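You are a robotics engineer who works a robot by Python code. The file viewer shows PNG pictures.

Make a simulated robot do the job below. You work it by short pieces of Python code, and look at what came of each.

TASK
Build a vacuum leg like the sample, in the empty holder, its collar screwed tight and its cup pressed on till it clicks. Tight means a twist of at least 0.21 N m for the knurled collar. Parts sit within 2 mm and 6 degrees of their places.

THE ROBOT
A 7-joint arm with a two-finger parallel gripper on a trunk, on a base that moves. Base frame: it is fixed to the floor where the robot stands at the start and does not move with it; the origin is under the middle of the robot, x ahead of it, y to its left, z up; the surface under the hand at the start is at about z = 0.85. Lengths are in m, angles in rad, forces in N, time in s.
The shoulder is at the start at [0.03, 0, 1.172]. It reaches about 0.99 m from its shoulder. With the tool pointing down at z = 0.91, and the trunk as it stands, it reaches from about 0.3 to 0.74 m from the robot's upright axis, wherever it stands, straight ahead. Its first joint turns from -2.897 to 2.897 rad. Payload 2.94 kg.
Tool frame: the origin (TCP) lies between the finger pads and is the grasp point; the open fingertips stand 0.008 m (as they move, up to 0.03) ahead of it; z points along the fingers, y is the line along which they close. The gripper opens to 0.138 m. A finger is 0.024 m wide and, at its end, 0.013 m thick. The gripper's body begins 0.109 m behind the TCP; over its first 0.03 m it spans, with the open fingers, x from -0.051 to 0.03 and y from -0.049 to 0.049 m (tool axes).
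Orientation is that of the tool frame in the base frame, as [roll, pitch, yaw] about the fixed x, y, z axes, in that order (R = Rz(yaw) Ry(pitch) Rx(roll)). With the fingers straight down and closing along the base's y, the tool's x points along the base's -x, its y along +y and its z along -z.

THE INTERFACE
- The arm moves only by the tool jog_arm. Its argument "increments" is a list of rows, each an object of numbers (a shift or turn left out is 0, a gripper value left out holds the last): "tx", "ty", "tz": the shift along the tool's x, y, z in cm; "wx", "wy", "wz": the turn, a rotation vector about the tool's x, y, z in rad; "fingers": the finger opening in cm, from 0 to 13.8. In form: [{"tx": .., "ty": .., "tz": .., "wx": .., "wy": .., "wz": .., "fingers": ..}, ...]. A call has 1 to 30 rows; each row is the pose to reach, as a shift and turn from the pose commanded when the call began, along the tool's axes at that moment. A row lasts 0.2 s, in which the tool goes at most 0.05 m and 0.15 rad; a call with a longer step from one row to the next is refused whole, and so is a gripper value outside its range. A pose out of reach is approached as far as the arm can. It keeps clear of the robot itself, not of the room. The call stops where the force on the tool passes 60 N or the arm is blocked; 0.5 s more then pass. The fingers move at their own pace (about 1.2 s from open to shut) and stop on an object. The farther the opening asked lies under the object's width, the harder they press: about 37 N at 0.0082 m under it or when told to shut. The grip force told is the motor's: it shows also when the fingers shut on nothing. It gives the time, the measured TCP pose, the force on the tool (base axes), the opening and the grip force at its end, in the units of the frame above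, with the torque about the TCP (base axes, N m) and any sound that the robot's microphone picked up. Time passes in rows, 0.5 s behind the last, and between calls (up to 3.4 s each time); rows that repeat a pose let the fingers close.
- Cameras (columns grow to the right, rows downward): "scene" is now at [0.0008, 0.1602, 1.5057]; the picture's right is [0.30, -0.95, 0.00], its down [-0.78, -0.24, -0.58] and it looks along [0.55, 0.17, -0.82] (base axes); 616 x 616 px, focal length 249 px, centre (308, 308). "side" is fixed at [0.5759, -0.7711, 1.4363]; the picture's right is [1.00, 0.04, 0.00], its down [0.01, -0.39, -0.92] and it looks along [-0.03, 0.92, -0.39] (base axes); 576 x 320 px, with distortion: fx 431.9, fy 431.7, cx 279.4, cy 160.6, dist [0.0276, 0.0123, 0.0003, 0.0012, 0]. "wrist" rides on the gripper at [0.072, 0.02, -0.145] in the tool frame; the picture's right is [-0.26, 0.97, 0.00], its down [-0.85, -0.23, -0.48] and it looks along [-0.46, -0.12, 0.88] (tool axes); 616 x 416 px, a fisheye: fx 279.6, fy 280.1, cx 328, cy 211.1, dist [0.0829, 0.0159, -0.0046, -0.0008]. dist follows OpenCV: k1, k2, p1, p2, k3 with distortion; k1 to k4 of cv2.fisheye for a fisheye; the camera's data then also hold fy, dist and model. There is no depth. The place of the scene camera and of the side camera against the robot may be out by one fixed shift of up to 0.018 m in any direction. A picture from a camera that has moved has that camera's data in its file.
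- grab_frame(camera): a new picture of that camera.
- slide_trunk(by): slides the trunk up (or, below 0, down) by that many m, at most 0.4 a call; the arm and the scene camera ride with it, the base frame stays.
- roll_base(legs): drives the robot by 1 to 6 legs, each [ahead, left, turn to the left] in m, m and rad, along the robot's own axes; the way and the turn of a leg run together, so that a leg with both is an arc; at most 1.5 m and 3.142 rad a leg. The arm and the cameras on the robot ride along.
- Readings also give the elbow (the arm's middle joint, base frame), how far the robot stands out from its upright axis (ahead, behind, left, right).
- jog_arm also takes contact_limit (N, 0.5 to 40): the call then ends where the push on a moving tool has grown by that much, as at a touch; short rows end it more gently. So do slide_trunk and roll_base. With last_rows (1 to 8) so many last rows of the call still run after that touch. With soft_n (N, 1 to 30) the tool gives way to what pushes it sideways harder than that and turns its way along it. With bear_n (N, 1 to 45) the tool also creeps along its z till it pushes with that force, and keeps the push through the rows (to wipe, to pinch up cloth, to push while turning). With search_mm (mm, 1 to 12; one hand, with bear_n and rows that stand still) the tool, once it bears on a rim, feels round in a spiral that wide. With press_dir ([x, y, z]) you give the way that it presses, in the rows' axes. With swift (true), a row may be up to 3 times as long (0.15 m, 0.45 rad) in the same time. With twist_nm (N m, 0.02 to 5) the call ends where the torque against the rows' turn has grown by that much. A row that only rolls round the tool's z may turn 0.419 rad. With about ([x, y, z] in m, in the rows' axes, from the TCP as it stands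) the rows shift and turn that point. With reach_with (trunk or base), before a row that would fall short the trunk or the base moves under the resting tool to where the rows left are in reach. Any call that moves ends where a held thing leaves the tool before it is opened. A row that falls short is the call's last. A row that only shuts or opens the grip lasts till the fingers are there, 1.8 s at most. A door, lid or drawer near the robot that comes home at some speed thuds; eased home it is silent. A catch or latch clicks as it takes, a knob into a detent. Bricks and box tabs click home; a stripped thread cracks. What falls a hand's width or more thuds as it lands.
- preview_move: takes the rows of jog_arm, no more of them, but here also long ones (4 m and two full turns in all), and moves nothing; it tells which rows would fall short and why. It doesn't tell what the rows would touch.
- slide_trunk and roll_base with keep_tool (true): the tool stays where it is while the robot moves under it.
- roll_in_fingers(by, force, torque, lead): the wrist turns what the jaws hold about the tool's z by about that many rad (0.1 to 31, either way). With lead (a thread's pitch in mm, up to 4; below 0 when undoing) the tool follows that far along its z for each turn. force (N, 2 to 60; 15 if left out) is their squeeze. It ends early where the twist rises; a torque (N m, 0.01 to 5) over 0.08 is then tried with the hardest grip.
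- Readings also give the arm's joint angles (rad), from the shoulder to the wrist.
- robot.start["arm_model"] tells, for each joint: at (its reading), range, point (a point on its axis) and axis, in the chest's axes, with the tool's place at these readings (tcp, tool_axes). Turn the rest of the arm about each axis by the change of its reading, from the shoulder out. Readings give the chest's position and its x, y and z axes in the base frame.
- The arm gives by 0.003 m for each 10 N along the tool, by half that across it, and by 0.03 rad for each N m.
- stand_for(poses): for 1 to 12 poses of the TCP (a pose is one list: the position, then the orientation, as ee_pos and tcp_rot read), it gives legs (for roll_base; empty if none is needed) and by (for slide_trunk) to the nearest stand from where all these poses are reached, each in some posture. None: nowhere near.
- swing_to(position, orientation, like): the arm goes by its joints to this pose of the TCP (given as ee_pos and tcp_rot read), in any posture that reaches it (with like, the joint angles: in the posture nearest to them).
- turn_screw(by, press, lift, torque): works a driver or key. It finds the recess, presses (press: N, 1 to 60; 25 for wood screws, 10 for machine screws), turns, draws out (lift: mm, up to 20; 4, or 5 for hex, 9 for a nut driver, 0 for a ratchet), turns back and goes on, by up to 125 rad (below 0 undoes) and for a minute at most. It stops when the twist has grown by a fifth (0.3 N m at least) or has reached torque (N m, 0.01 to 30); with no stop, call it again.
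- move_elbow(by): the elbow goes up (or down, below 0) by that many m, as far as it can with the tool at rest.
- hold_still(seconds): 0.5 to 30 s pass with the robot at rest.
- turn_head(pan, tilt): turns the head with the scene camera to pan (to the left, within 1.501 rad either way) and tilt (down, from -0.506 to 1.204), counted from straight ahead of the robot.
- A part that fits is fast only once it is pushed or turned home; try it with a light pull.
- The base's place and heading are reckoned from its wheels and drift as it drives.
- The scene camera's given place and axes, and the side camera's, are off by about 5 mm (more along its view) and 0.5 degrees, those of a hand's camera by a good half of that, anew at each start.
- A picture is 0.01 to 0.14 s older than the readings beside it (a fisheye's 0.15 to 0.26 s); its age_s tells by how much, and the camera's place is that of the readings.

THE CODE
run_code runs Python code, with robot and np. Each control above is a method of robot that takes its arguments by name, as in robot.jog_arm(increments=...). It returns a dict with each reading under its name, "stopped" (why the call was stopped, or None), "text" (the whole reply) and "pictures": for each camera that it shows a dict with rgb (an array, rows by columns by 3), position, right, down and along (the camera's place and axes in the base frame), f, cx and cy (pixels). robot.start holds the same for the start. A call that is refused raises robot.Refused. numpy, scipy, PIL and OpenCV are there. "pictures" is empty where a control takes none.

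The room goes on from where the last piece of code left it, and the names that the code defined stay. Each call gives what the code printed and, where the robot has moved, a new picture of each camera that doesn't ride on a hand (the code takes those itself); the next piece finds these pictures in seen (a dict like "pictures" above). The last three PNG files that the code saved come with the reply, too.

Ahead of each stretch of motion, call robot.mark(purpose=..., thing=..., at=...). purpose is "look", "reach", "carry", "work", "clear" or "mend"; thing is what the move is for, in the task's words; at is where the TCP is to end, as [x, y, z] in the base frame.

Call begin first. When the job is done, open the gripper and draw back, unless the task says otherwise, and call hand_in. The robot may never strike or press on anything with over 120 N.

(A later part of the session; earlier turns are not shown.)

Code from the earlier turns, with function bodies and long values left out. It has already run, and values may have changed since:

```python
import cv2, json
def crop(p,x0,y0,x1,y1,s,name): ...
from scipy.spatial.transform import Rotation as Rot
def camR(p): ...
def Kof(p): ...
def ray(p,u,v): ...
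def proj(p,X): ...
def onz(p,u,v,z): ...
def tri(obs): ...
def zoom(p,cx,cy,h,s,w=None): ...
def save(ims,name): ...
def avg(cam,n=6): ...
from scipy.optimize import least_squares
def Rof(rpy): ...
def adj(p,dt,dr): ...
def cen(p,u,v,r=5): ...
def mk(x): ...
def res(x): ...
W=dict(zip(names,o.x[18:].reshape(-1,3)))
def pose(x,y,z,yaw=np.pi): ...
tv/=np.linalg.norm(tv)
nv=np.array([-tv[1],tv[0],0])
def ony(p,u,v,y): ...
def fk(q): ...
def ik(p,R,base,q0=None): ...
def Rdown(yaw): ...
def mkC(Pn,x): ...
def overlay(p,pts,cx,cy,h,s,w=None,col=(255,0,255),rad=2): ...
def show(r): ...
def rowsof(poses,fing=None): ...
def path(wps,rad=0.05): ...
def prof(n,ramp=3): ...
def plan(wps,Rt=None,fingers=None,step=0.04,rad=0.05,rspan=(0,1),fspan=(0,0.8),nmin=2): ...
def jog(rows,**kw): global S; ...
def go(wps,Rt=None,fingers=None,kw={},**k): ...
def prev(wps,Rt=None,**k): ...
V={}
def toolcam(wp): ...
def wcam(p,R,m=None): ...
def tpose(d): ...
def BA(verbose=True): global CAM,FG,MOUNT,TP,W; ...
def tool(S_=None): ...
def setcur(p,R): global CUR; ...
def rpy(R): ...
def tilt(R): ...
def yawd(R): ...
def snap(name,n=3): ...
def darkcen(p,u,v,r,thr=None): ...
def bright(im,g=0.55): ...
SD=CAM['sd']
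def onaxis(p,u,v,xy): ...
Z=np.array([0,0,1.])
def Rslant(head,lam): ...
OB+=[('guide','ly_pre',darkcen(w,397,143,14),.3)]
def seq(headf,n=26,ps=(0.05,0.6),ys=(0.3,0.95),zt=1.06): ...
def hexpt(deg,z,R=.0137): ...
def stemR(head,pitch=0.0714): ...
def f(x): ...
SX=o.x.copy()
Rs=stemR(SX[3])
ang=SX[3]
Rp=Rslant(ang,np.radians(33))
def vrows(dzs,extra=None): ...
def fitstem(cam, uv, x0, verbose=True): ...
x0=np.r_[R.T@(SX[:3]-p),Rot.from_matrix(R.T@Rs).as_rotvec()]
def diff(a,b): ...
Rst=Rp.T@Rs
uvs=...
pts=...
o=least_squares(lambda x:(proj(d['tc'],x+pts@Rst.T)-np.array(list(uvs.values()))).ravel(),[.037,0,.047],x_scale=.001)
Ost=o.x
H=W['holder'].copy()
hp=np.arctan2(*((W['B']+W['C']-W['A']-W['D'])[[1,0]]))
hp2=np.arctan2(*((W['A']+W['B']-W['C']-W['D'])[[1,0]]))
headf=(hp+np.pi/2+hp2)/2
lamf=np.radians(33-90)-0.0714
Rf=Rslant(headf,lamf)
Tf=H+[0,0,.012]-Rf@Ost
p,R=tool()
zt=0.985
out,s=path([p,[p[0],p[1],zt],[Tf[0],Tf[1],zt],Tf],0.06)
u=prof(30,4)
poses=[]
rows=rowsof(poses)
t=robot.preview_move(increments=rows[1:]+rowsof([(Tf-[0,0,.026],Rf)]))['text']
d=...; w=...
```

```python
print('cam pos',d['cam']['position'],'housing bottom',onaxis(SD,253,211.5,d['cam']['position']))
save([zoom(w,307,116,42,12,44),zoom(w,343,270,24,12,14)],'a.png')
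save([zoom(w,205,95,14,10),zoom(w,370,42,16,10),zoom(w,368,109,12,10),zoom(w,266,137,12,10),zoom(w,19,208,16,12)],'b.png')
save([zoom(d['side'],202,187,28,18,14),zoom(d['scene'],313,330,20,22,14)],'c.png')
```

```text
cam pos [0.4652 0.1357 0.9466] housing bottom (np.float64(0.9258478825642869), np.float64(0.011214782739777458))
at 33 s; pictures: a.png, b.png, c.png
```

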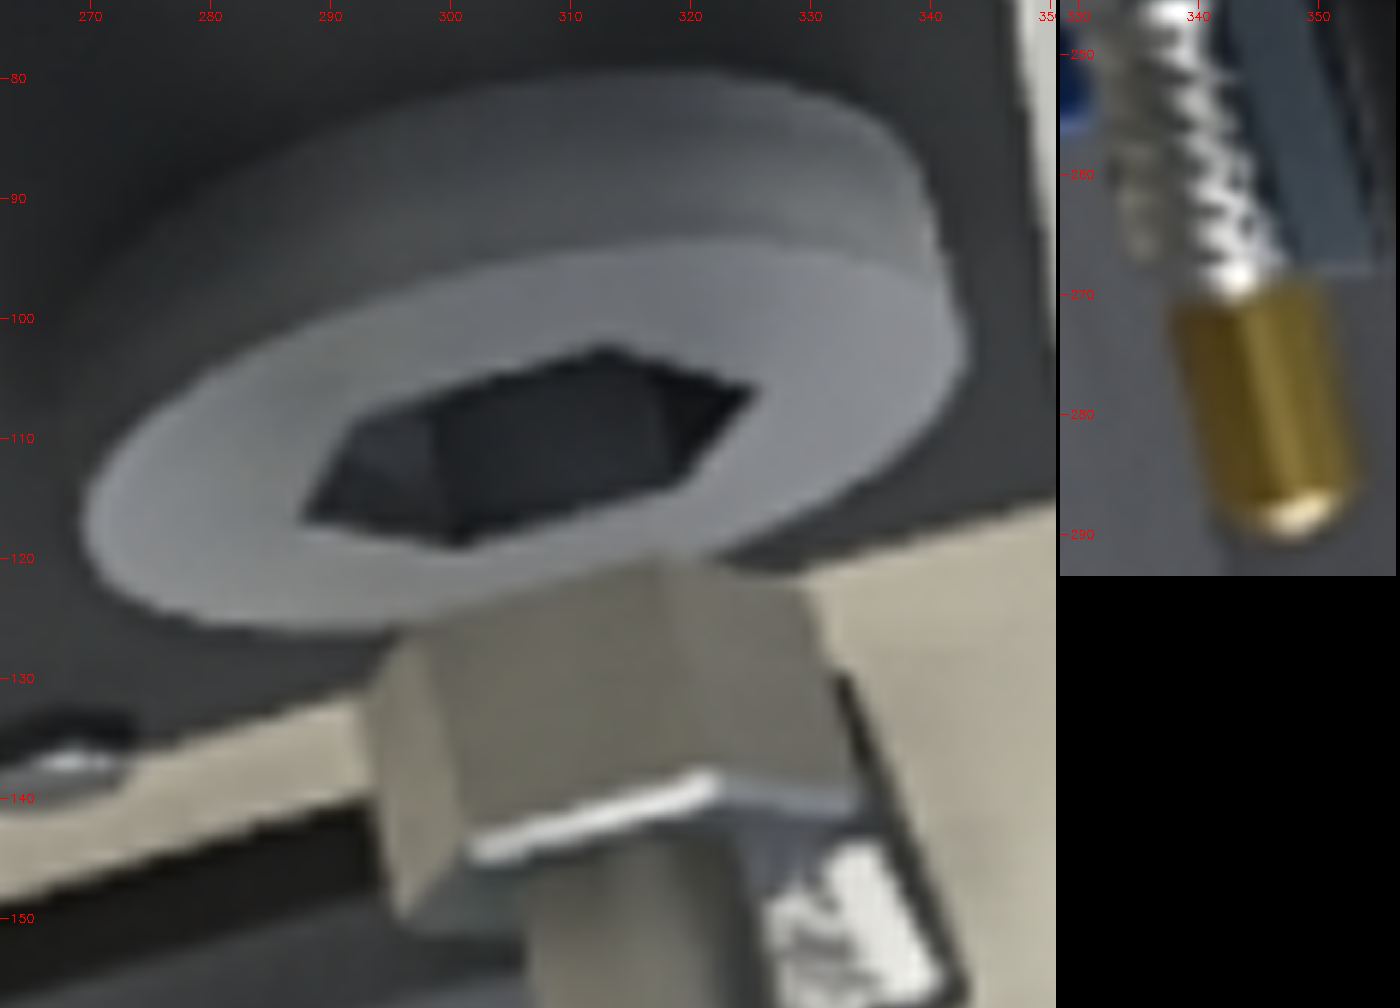

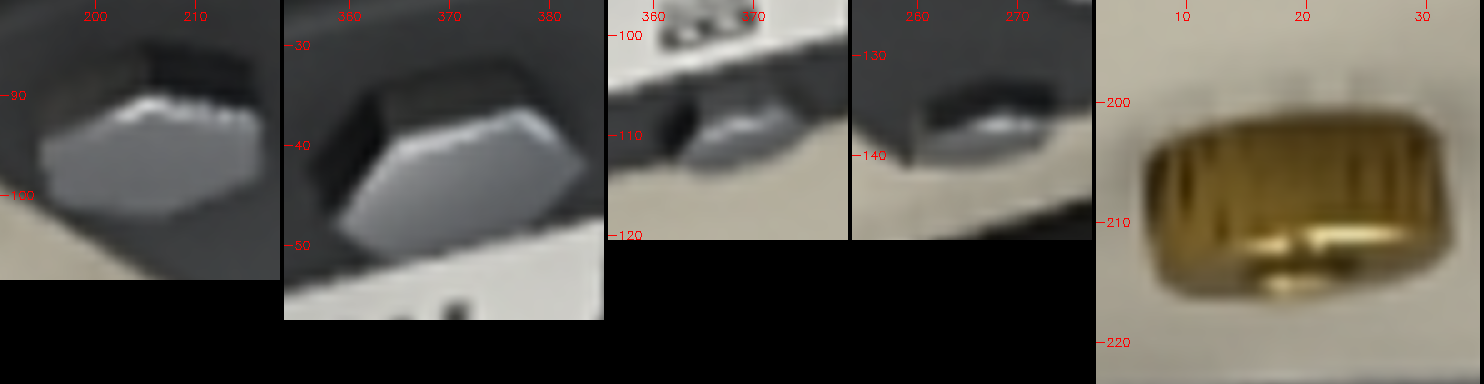

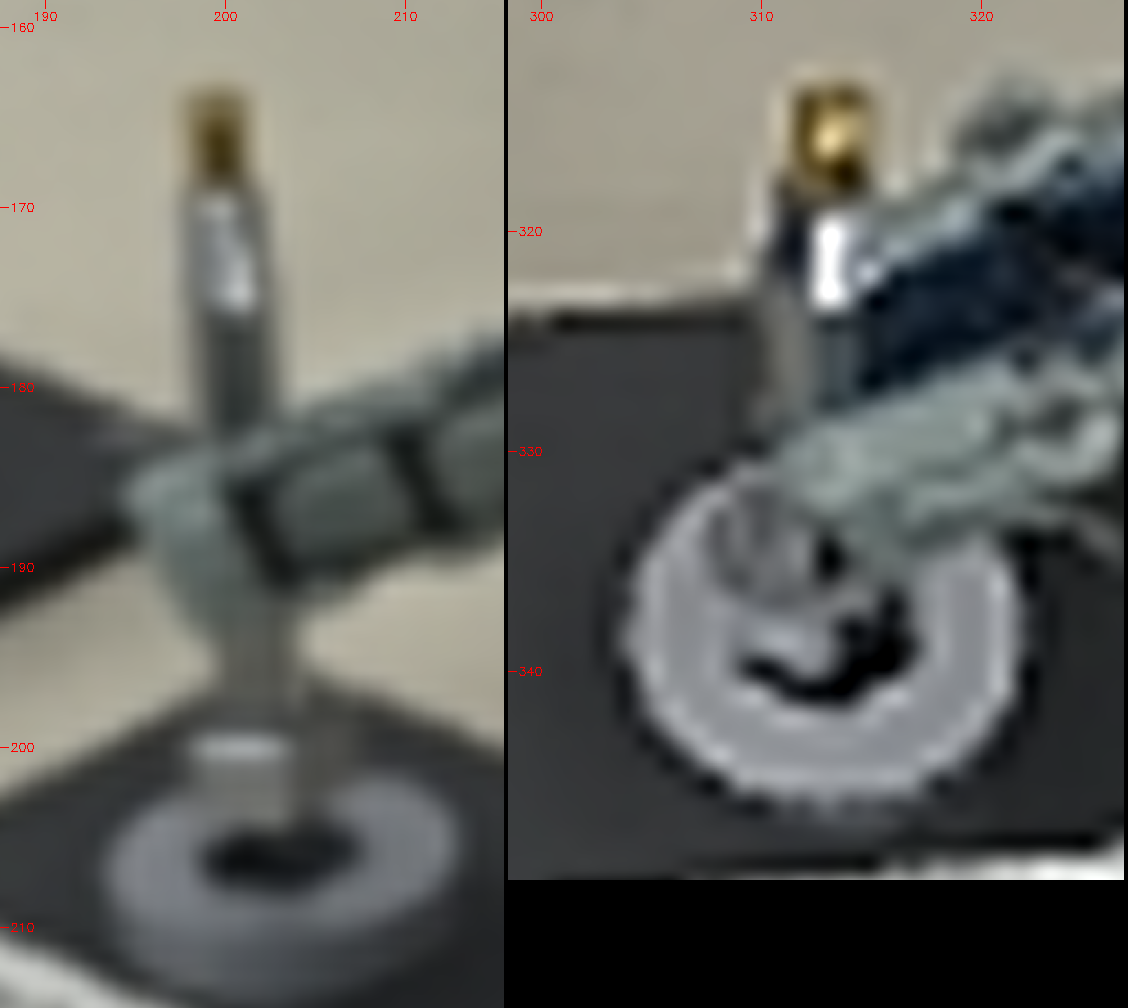

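```python
OB+=[('holder','stem_hov',(306.6,111.2),.3),('C','stem_hov',(205.7,96),.5),('D','stem_hov',(371,44.4),.5),('A','stem_hov',(369.2,110.4),.5),('B','stem_hov',(266.5,138.6),.5),('collar','stem_hov',(20.3,213.8),.5)]
BA(); cw=CAM['stem_hov']; SD=CAM['sd']; SC=CAM['sc1']; H=W['holder'].copy()
pc=np.array([onz(cw,*uv,H[2]) for uv in [(292.3,108),(313.2,102),(326,105.8),(319.3,114),(300.7,119.3),(287.3,116.8)]])-H
print(np.degrees(np.arctan2(pc[:,1],pc[:,0]))%60,np.linalg.norm(pc,axis=1))
p,R=TP['stem_hov']; hbw=p+R@Ost; topw=p+R@(Ost+Rst@[0,0,.1125]); tn=np.stack([tv,nv,Z])
print('kinematic head',tn@(hbw-H),'top',tn@(topw-H))
# offsets of the fixed cameras at the holder
osd=proj(SD,H)[0]-(203.1,205.9); osc=proj(SC,H)[0]-(312.9,337.9); print(osd,osc)
X,e=tri([(SD,*(osd+(199.6,164))),(SC,*(osc+(313.2,314.9))),(cw,347.4,289.3)]); print('top tri',tn@(X-H),e)
print('head pred sd',proj(SD,hbw+[0,0,.007])-osd,'sc',proj(SC,hbw+[0,0,.0128])-osc, 'top',proj(SD,topw)-osd,proj(SC,topw)-osc)
```

```text
cost 47.56551888073203 mount [ 0.0019  0.0031 -0.0013  0.0057 -0.0023 -0.005 ] [0.0004 0.0003 0.0008 0.0015 0.0018 0.0015] odo [-0.0021 -0.0005  0.0033] fg [0.0116 0.008  0.0295 0.0334 0.0395 0.0729 0.0006 0.0283 0.0241]
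0 [0.3502 0.2508 1.1968] [-0.     -0.      0.0002 -0.001   0.0003  0.0001]
1 [0.3508 0.2498 1.1969] [ 0.0004 -0.      0.     -0.0001 -0.0002  0.0016]
ly_pre [0.7232 0.0642 0.9228] [-0.0005 -0.0004  0.0001 -0.0001  0.0002  0.0003]
stem_at [ 0.6985 -0.001   0.9241] [ 0.0009  0.     -0.0002  0.0001 -0.0009 -0.0008]
stem_hov [0.3447 0.2477 0.9399] [ 0.0001 -0.0001 -0.0006  0.0002  0.0001 -0.0006]
stem_pre [0.6915 0.0045 1.0119] [-0.0009  0.0005  0.0004  0.0017  0.0006  0.0001]
A [0.258  0.2508 0.8642]
B [0.3116 0.3277 0.8641]
C [0.3967 0.2681 0.8646]
D [0.3432 0.1913 0.8647]
SC [0.269  0.4162 0.8664]
SD [0.2158 0.3409 0.8626]
collar [0.5359 0.5498 0.8617]
cup [0.0779 0.4653 0.8843]
guide [0.6608 0.0993 0.8773]
holder [0.3273 0.2596 0.871 ]
sample [0.2007 0.4097 0.9959]
springbot [0.7961 0.2354 0.8504]
springtop [0.7961 0.2353 0.8875]
stemhead [0.6978 0.0007 0.8605]
stemtop [0.6978 0.0005 0.9602]
big [] finger rms 0.6516241500210654 [[0.7, -0.2], [-0.5, -0.1], [-0.2, 0.4], [0.2, 0.8], [0.2, -0.5], [-1.3, 0.6], [0.0, -1.2]]
[54.7956 54.7522 55.6249 56.9309 54.5345 54.3255] [0.0143 0.0143 0.0141 0.0138 0.0138 0.0141]
kinematic head [-0.001  -0.0002  0.0125] top [-0.0011  0.0005  0.125 ]
[-0.0096  0.1824] [0.0793 0.2987]
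top tri [-0.0013  0.0002  0.1248] [0.0005, 0.001, 0.0009]
head pred sd [[202.2818 199.4955]] sc [[312.737  333.7943]] top [[199.5484 163.7887]] [[313.4829 314.3896]]
at 33 s; pictures: none, as the robot has not moved
```

```python
setcur(*TP['stem_hov']); p,R=tool()
Rn=Rslant(np.radians(146.0),lamf)
tg=H+0.0002*tv
def slerp(Ra,Rb,k): return Ra@Rot.from_rotvec(k*Rot.from_matrix(Ra.T@Rb).as_rotvec()).as_matrix()
hs=[.009,.006,.004,.0025,.001,-.0005,-.002,-.0035,-.005,-.0065,-.008,-.0095,-.011,-.012,-.013,-.014,-.015,-.016]
poses=[]
for i,h in enumerate(hs):
    k=min(1,(i+1)/2); Ri=slerp(R,Rn,k); q=hbw*(1-k)+tg*k; q[2]=H[2]+h; poses.append((q-Ri@Ost,Ri))
jog(rowsof(poses),contact_limit=3.0)
d=snap('stem_in'); w=d['wrist']; p,R=tool(); print('head',tn@(p+R@Ost-H))
save([zoom(w,315,135,42,12,48),zoom(w,343,270,24,12,14)],'a.png')
save([zoom(d['side'],202,192,28,14,14),zoom(d['scene'],313,332,20,18,14)],'c.png')
```

```text
time_s: 34.7 | ee_pos: [0.3472, 0.2472, 0.9289] | tcp_rot: [-3.136, 1.061, -0.587] | ft_force: [-0.5, 0.5, -1.0] | torque: [-0.03, -0.05, -0.03] | gripper_width: 0.014 | gripper_force: 15.2 | joint angles: [0.726, 0.808, 0.188, 2.178, 0.822, 1.061, -2.901] | joints allow a turn about the tool's z of: [6.283, -1.745] | chest position: [0.1833, -0.0547, 1.1719] | stopped in row 7: the force on the tool changed by as much as was asked; the commanded pose now lies on the row's line, as far along as the tool got | stopped: stopped in row 7: the force on the tool changed by as much as was asked; the commanded pose now lies on the row's line, as far along as the tool got
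cam-derived tcp [0.3472 0.246  0.9285] tilt [-0.7251  0.4883] yaw 146.4
head [0.0018 0.0004 0.0013]
at 35 s; pictures: scene, side, a.png, c.png
```

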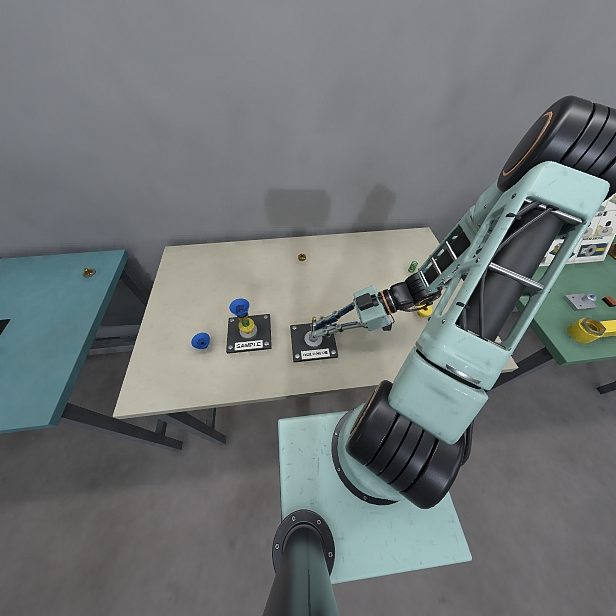

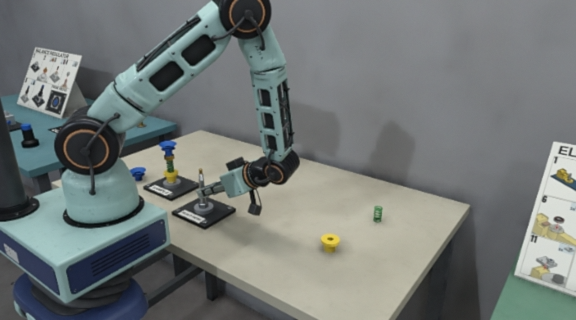

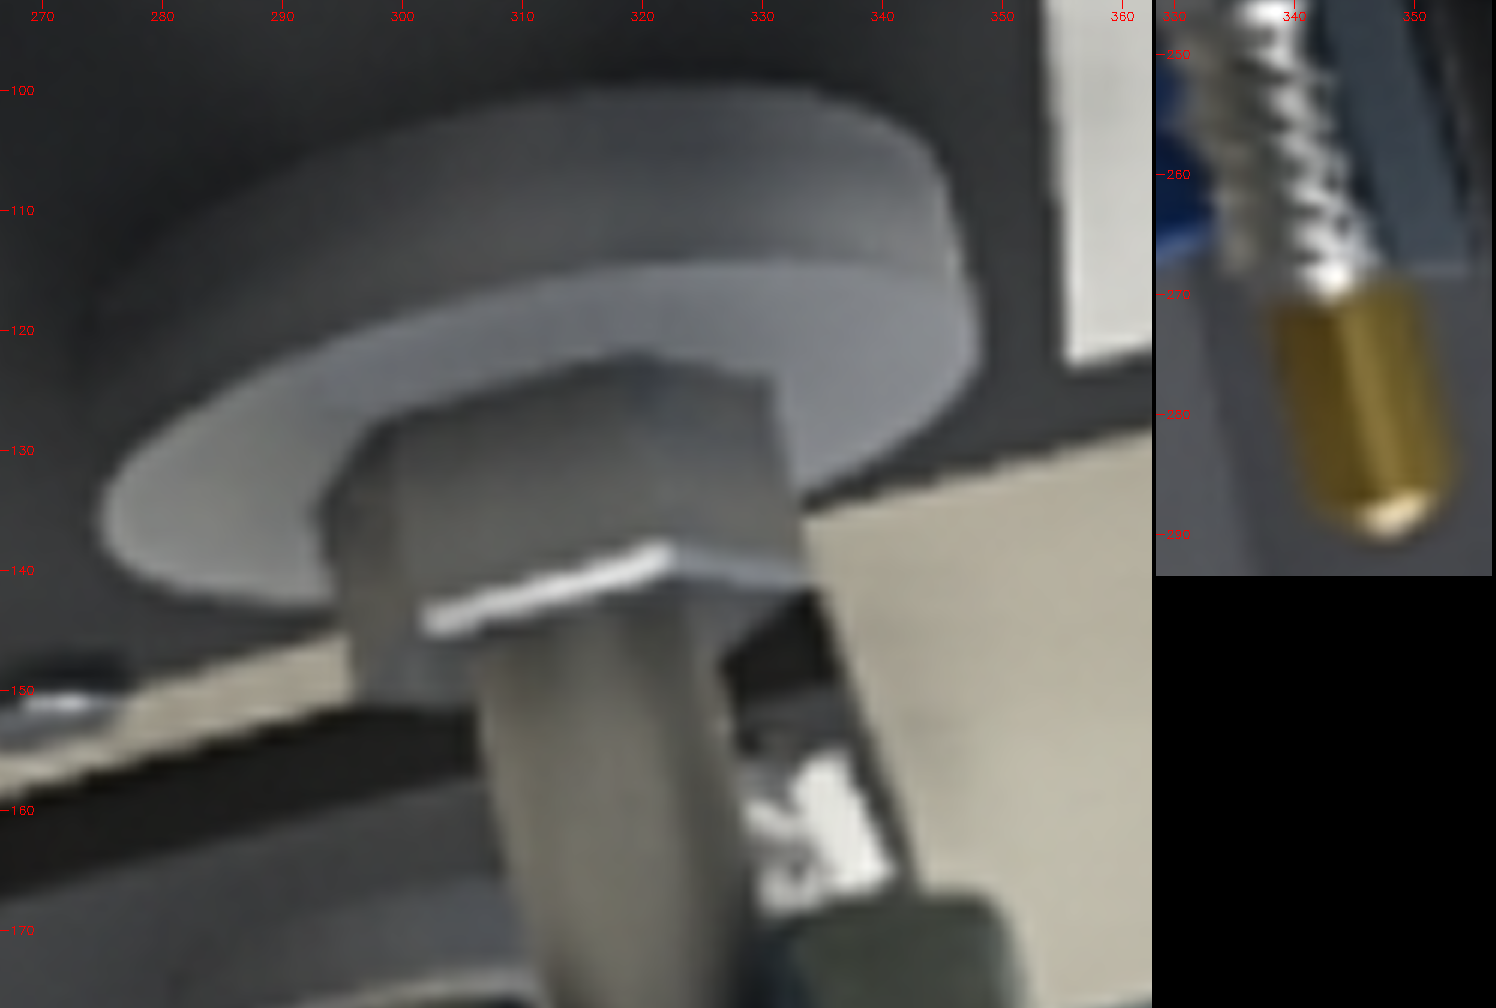

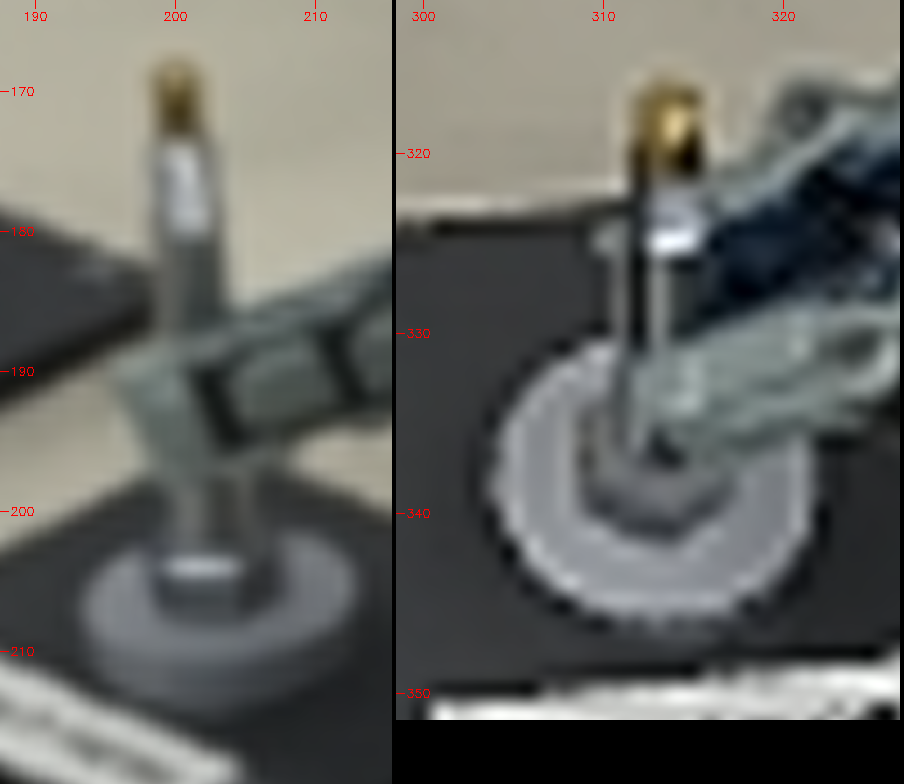

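```python
def warp_plane(cam,c,z,half=0.08,res=0.0004,ax=None):
    ax=(tv,nv) if ax is None else ax
    g=np.arange(-half,half,res); A,B=np.meshgrid(g,-g); X=np.array([c[0],c[1],z])+A.reshape(-1,1)*ax[0]+B.reshape(-1,1)*ax[1]
    uv=proj(cam,X).reshape(len(g),len(g),2).astype(np.float32); return cv2.remap(cam['rgb'],uv[...,0],uv[...,1],cv2.INTER_CUBIC)
def edgefit(cam,c,r,z,angs,span=0.003,sign=0,ch=None):
    g=cam['rgb'].astype(np.float32); g=g.mean(2) if ch is None else (g@np.array(ch,np.float32)); out=[]
    for a_ in np.radians(angs):
        rr=np.linspace(r-span,r+span,61); X=np.array([c[0],c[1],z])+np.outer(rr,[np.cos(a_),np.sin(a_),0]); uv=proj(cam,X).astype(np.float32)
        v=cv2.remap(g,uv[None,:,0],uv[None,:,1],cv2.INTER_CUBIC)[0]; dv=np.gradient(cv2.GaussianBlur(v[None],(0,0),2)[0]); dv=abs(dv) if sign==0 else sign*dv
        out.append(uv[3+np.argmax(dv[3:-3])])
    return np.array(out)
def circfit(cam,uv,z,r=None):
    X=np.array([onz(cam,*q,z) for q in uv])[:,:2]
    o=least_squares(lambda x:np.linalg.norm(X-x[:2],axis=1)-(x[2] if r is None else r),np.r_[X.mean(0),.02],loss='soft_l1',f_scale=.0003,x_scale=.001); return o.x,np.median(abs(o.fun))
angs=np.r_[215:435:4]
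for nm,c in (('hov',CAM['stem_hov']),('in',d['cam'])):
    uv=edgefit(c,H,.028,H[2],angs,.006,-1)
    for dz in (-.001,0,.001,.002): 
        x,e=circfit(c,uv,H[2]+dz); print(nm,dz,tn[:2,:2]@(x[:2]-H[:2]),x[2].round(5),e.round(5))
save([zoom(w,208,115,18,10),zoom(w,378,68,20,10),zoom(w,373,124,14,10),zoom(w,270,152,14,10)],'b.png')
```

```text
hov -0.001 [-0.0027  0.0003] 0.0265 0.00019
hov 0 [-0.0002 -0.    ] 0.02615 0.00019
hov 0.001 [ 0.0022 -0.0003] 0.02581 0.00018
hov 0.002 [ 0.0047 -0.0006] 0.02546 0.00018
in -0.001 [-0.0075  0.0003] 0.02741 0.00032
in 0 [-0.0045  0.0001] 0.02699 0.00031
in 0.001 [-0.0015 -0.0002] 0.02657 0.00031
in 0.002 [ 0.0015 -0.0005] 0.02615 0.0003
at 35 s; pictures: b.png
```

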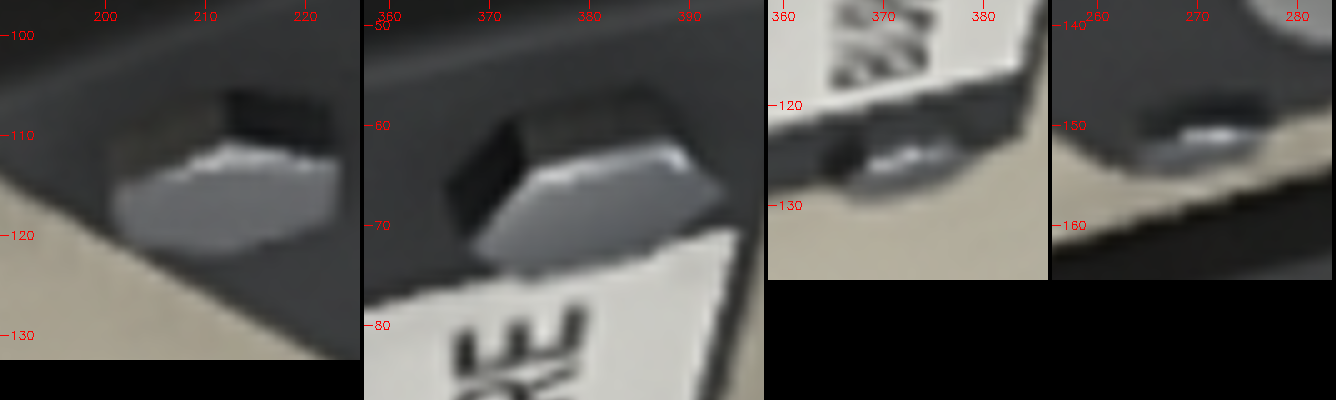

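```python
p,R=tool()
poses=[(p-0.0004*nv-Z*h,R) for h in [0.0005,.0015,.003,.0045,.006,.0075,.009,.010,.011,.012,.013,.014,.015]]
jog(rowsof(poses),contact_limit=4.0)
d=snap('stem_in2'); w=d['wrist']; p,R=tool(); print('head',tn@(p+R@Ost-H))
save([zoom(w,315,140,42,12,48),zoom(w,343,270,24,12,14)],'a.png')
save([zoom(d['side'],202,192,28,14,14),zoom(d['scene'],313,332,20,18,14)],'c.png')
```

```text
time_s: 37.1 | ee_pos: [0.3473, 0.2472, 0.9177] | tcp_rot: [-3.136, 1.064, -0.585] | ft_force: [0.0, 0.7, 0.2] | torque: [0.0, 0.06, 0.0] | gripper_width: 0.014 | gripper_force: 15.2 | joint angles: [0.857, 0.864, 0.328, 2.168, 0.726, 0.977, -2.829] | joints allow a turn about the tool's z of: [6.283, -1.745] | chest position: [0.1833, -0.0549, 1.1726] | stopped in row 10: the force on the tool changed by as much as was asked; the commanded pose now lies on the row's line, as far along as the tool got | stopped: stopped in row 10: the force on the tool changed by as much as was asked; the commanded pose now lies on the row's line, as far along as the tool got
cam-derived tcp [0.3474 0.2476 0.9197] tilt [-0.7253  0.489 ] yaw 146.49
head [ 0.0014  0.0012 -0.0087]
at 37 s; pictures: scene, side, a.png, c.png
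```

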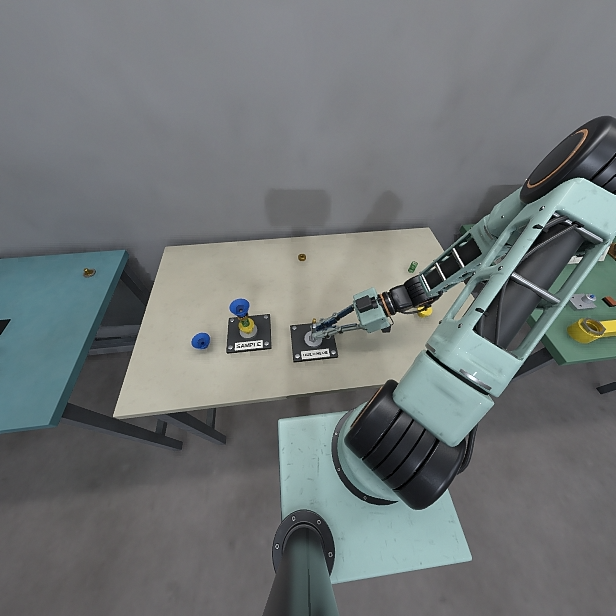

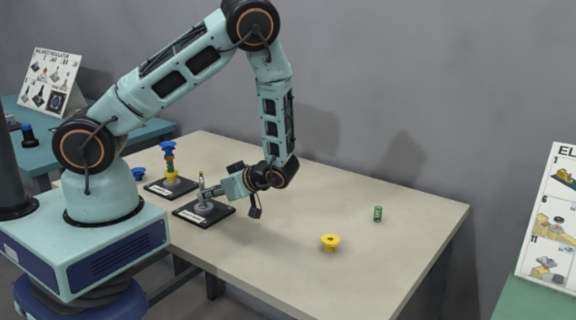

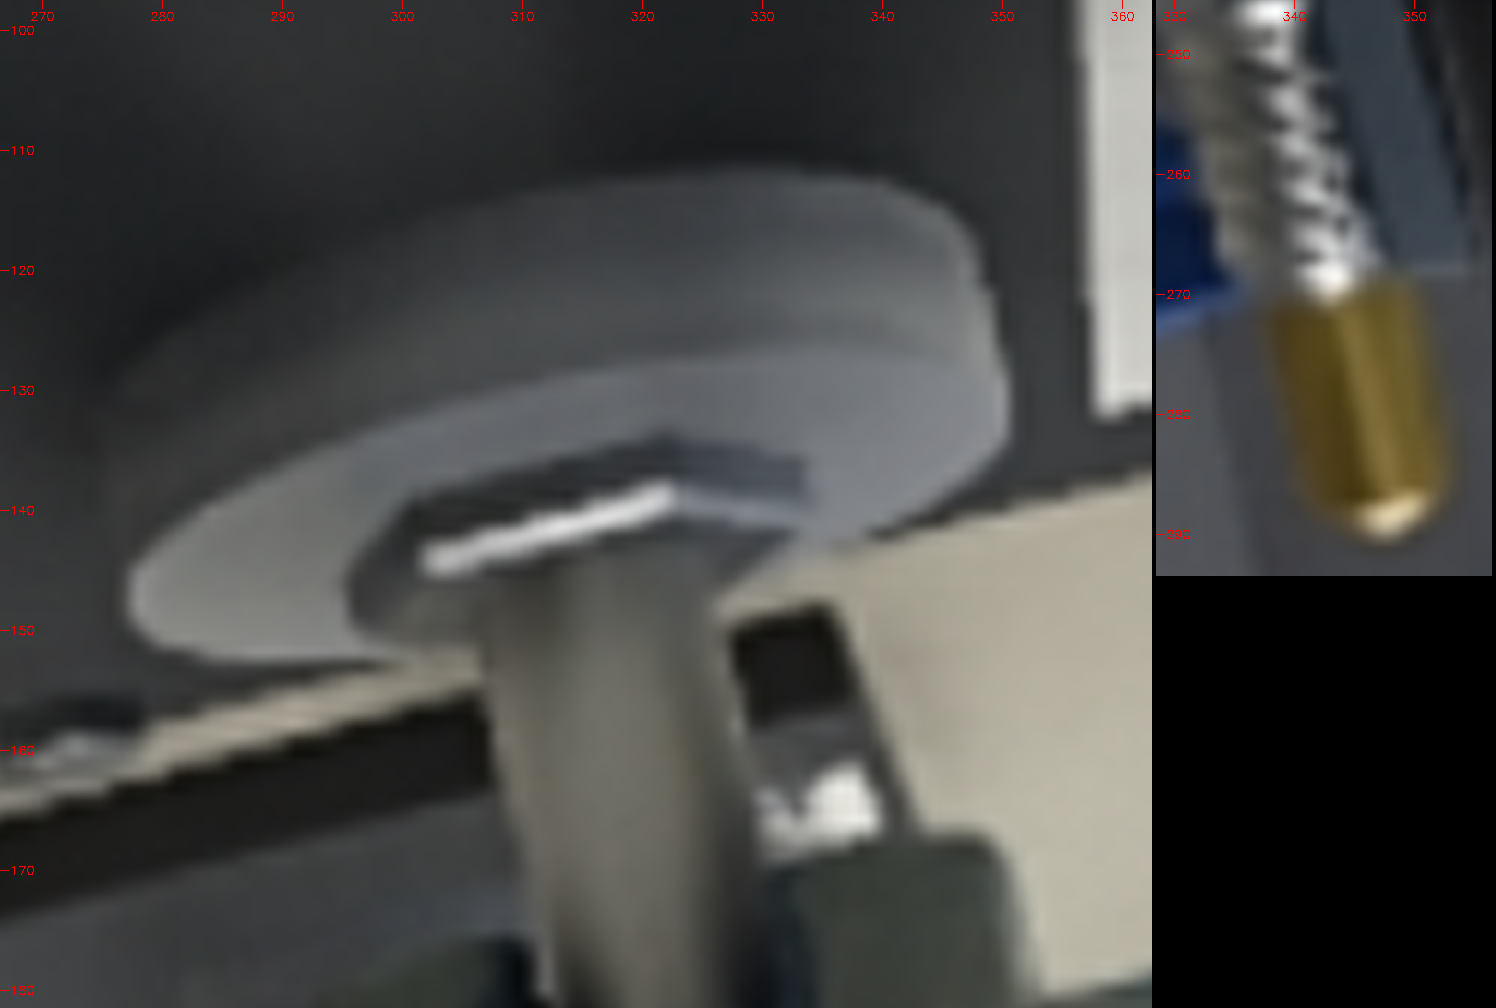

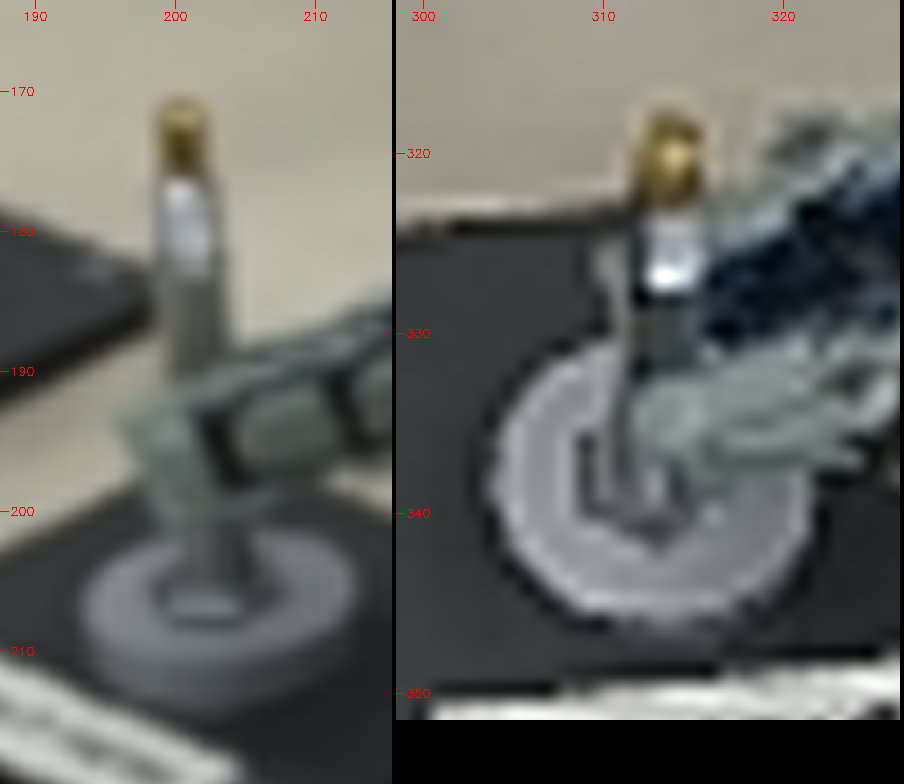

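```python
def plan2(wps,R1,fing=None,n=None,step=0.04,rad=0.05,rspan=(0,1),fspan=(0,.8),lead=[]):
    rows=plan(wps,R1,fing,step=step,rad=rad,rspan=rspan,fspan=fspan); return lead+rows
p,R=tool(); back=p-0.05*R[:,2]
robot.mark(purpose='clear',thing='stem',at=back.tolist())
rows=rowsof([(p,R),(p,R),(p-.003*R[:,2],R),(p-.014*R[:,2],R),(p-.032*R[:,2],R),(back,R)],[2.2,3.2,3.6,4.0,4.4,4.8])
jog(rows)
d=snap('stem_free'); w=d['wrist']
def flip(im): return im
save([zoom(w,308,208,208,2,308)],'a.png')
u,v=proj(d['cam'],H+[0,0,.05])[0]
save([zoom(w,u,v,85,7,50),zoom(d['side'],202,192,28,14,14),zoom(d['scene'],313,332,20,18,14)],'c.png')
```

```text
time_s: 39.3 | ee_pos: [0.3826, 0.2222, 0.9422] | tcp_rot: [-3.136, 1.064, -0.587] | ft_force: [-0.2, -0.2, 1.0] | torque: [0.02, 0.0, 0.02] | gripper_width: 0.0481 | gripper_force: 0.0 | joint angles: [0.904, 0.808, 0.291, 2.108, 0.653, 1.103, -2.782] | joints allow a turn about the tool's z of: [6.283, -1.745] | chest position: [0.1832, -0.0547, 1.1726] | stopped: None
cam-derived tcp [0.3826 0.2225 0.9424] tilt [-0.7251  0.49  ] yaw 146.41
at 39 s; pictures: scene, side, a.png, c.png
```

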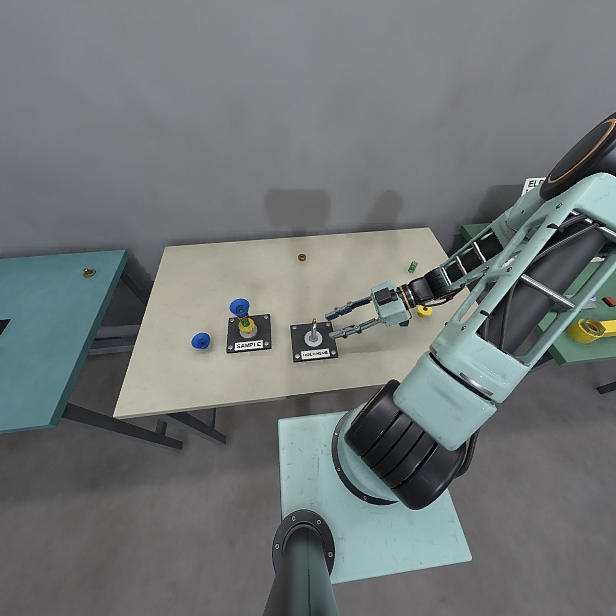

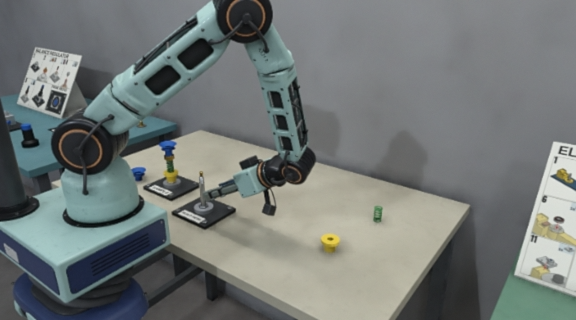

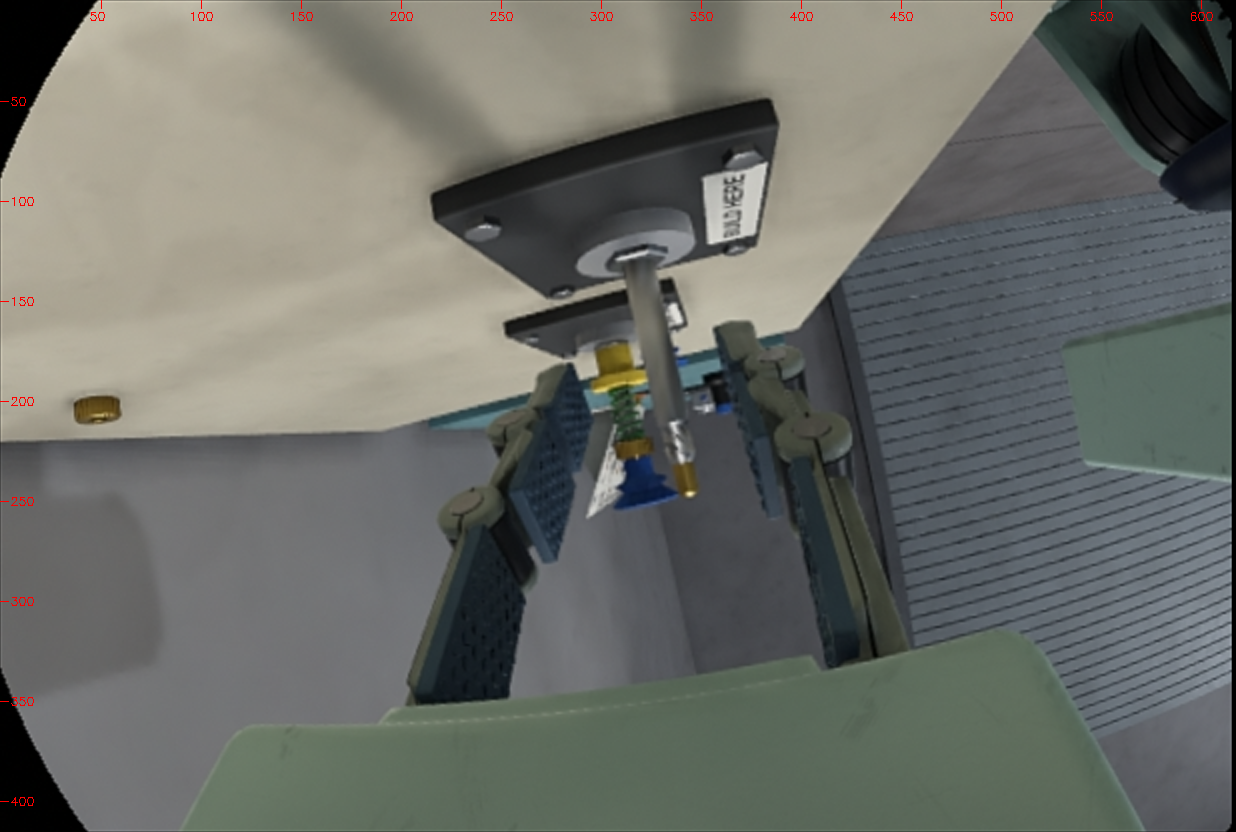

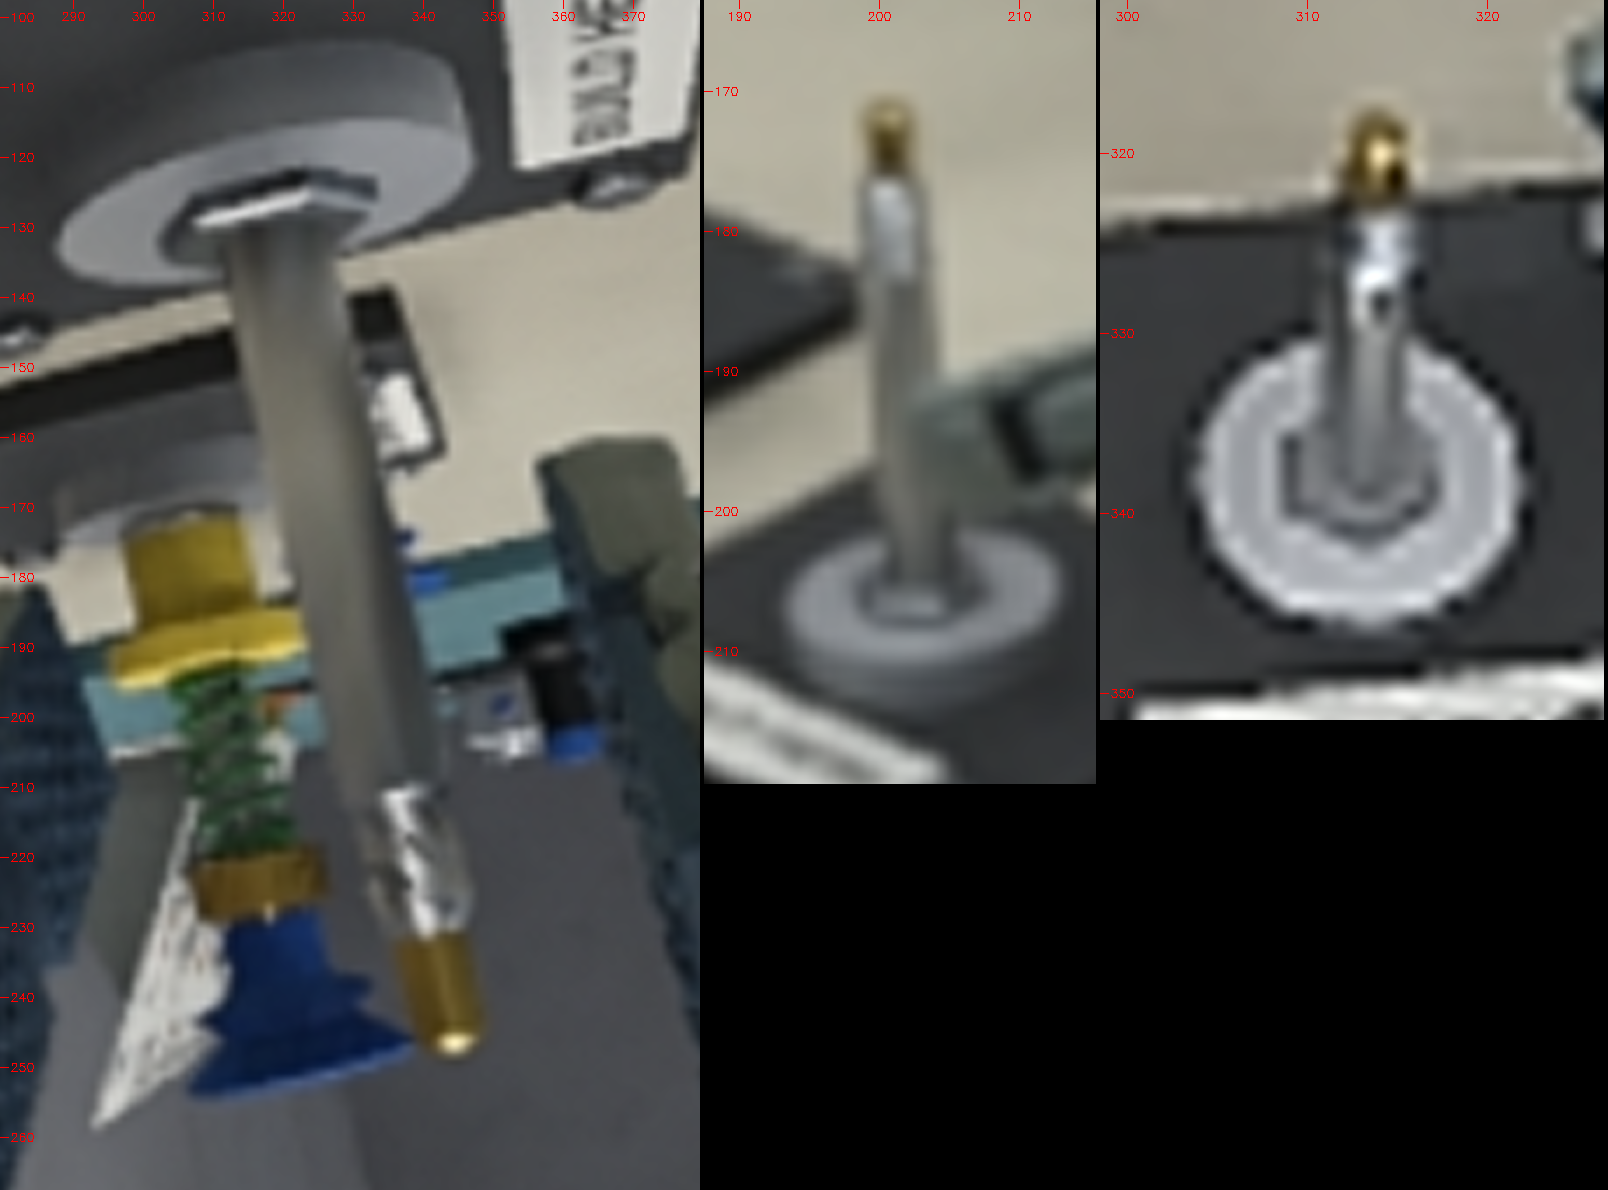

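```python
OB+=[('holder','stem_free',(317.9,128.1),.5),('C','stem_free',(241.3,115.7),.6),('D','stem_free',(371,80.6),.7),('tip','stem_free',(344.7,247.3),.4),('tip','sd',(200.7,171.5),.4),('tip','sc1',(313.8,319),.5),('sample','stem_free',(322.7,250.3),.5),('collar','stem_free',(48.4,208.3),.6)]
W['tip']=H+[0,0,.103]; BA(False); cw=CAM['stem_free']; SD=CAM['sd']; SC=CAM['sc1']; H=W['holder'].copy()
print(H,W['tip'],W['sample'],W['collar'],MOUNT)
def elev(cam,c,z0=0.84,z1=1.01,half=0.04,res=0.0002):
    dv=np.array(c[:2])-cam['position'][:2]; dv/=np.linalg.norm(dv); rt=np.array([dv[1],-dv[0],0])
    A,B=np.meshgrid(np.arange(-half,half,res),np.arange(z1,z0,-res)); X=np.array([c[0],c[1],0])+A.reshape(-1,1)*rt+B.reshape(-1,1)*Z
    uv=proj(cam,X).reshape(*A.shape,2).astype(np.float32); im=cv2.remap(cam['rgb'],uv[...,0],uv[...,1],cv2.INTER_CUBIC)
    for zz in np.arange(np.ceil(z0*100)/100,z1,.01):
        Y=int((z1-zz)/res); cv2.line(im,(0,Y),(14,Y),(255,0,0),1); cv2.putText(im,'%.2f'%zz,(16,Y+4),0,0.4,(255,0,0),1); cv2.circle(im,(int(half/res),Y),1,(255,0,255),-1)
    return im
save([elev(cw,W['sample']),elev(cw,H),elev(cw,W['collar'],half=.025),elev(SD,W['sample'])],'a.png')
setcur(*TP['stem_free'])
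HD=np.radians(100); Rg=Rdown(np.pi+HD); g=W['guide']
robot.mark(purpose='reach',thing='yellow guide bush',at=[float(g[0]),float(g[1]),0.892])
wps=[[0.46,0.185,0.985],[g[0],g[1],0.985],[g[0],g[1],0.925]]
prev(wps,Rg,rspan=(0,.85))
go(wps,Rg,fingers=6.2,rspan=(0,.85))
d=snap('guide_pre'); w=d['wrist']
uv=darkcen(w,*proj(d['cam'],g)[0],16); print(uv,onz(d['cam'],*uv,g[2]),g)
save([overlay(d['cam'],np.array(list(W.values())),308,208,208,2,308)],'b.png')
```

```text
[0.3272 0.2596 0.8715] [0.3278 0.2592 0.9754] [0.2003 0.4093 0.9958] [0.536  0.5503 0.8613] [ 0.002   0.0032 -0.0015  0.006  -0.0025 -0.0049]
every row is in reach
time_s: 42.4 | ee_pos: [0.6628, 0.0999, 0.9271] | tcp_rot: [3.139, -0.005, -1.392] | ft_force: [-0.6, -0.2, -0.5] | torque: [0.0, 0.01, 0.01] | gripper_width: 0.0602 | gripper_force: 0.0 | joint angles: [0.531, 0.614, -0.185, 1.855, 0.162, 0.688, -1.606] | joints allow a turn about the tool's z of: [5.411, -2.443] | chest position: [0.1832, -0.0548, 1.1722] | stopped: None
cam-derived tcp [0.6612 0.0994 0.9262] tilt [-0.0012 -0.0032] yaw 100.41
(np.float64(328.2812813123799), np.float64(177.55602925320895)) [0.6598 0.1001 0.8775] [0.6608 0.0993 0.8775]
at 42 s; pictures: scene, side, a.png, b.png
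```

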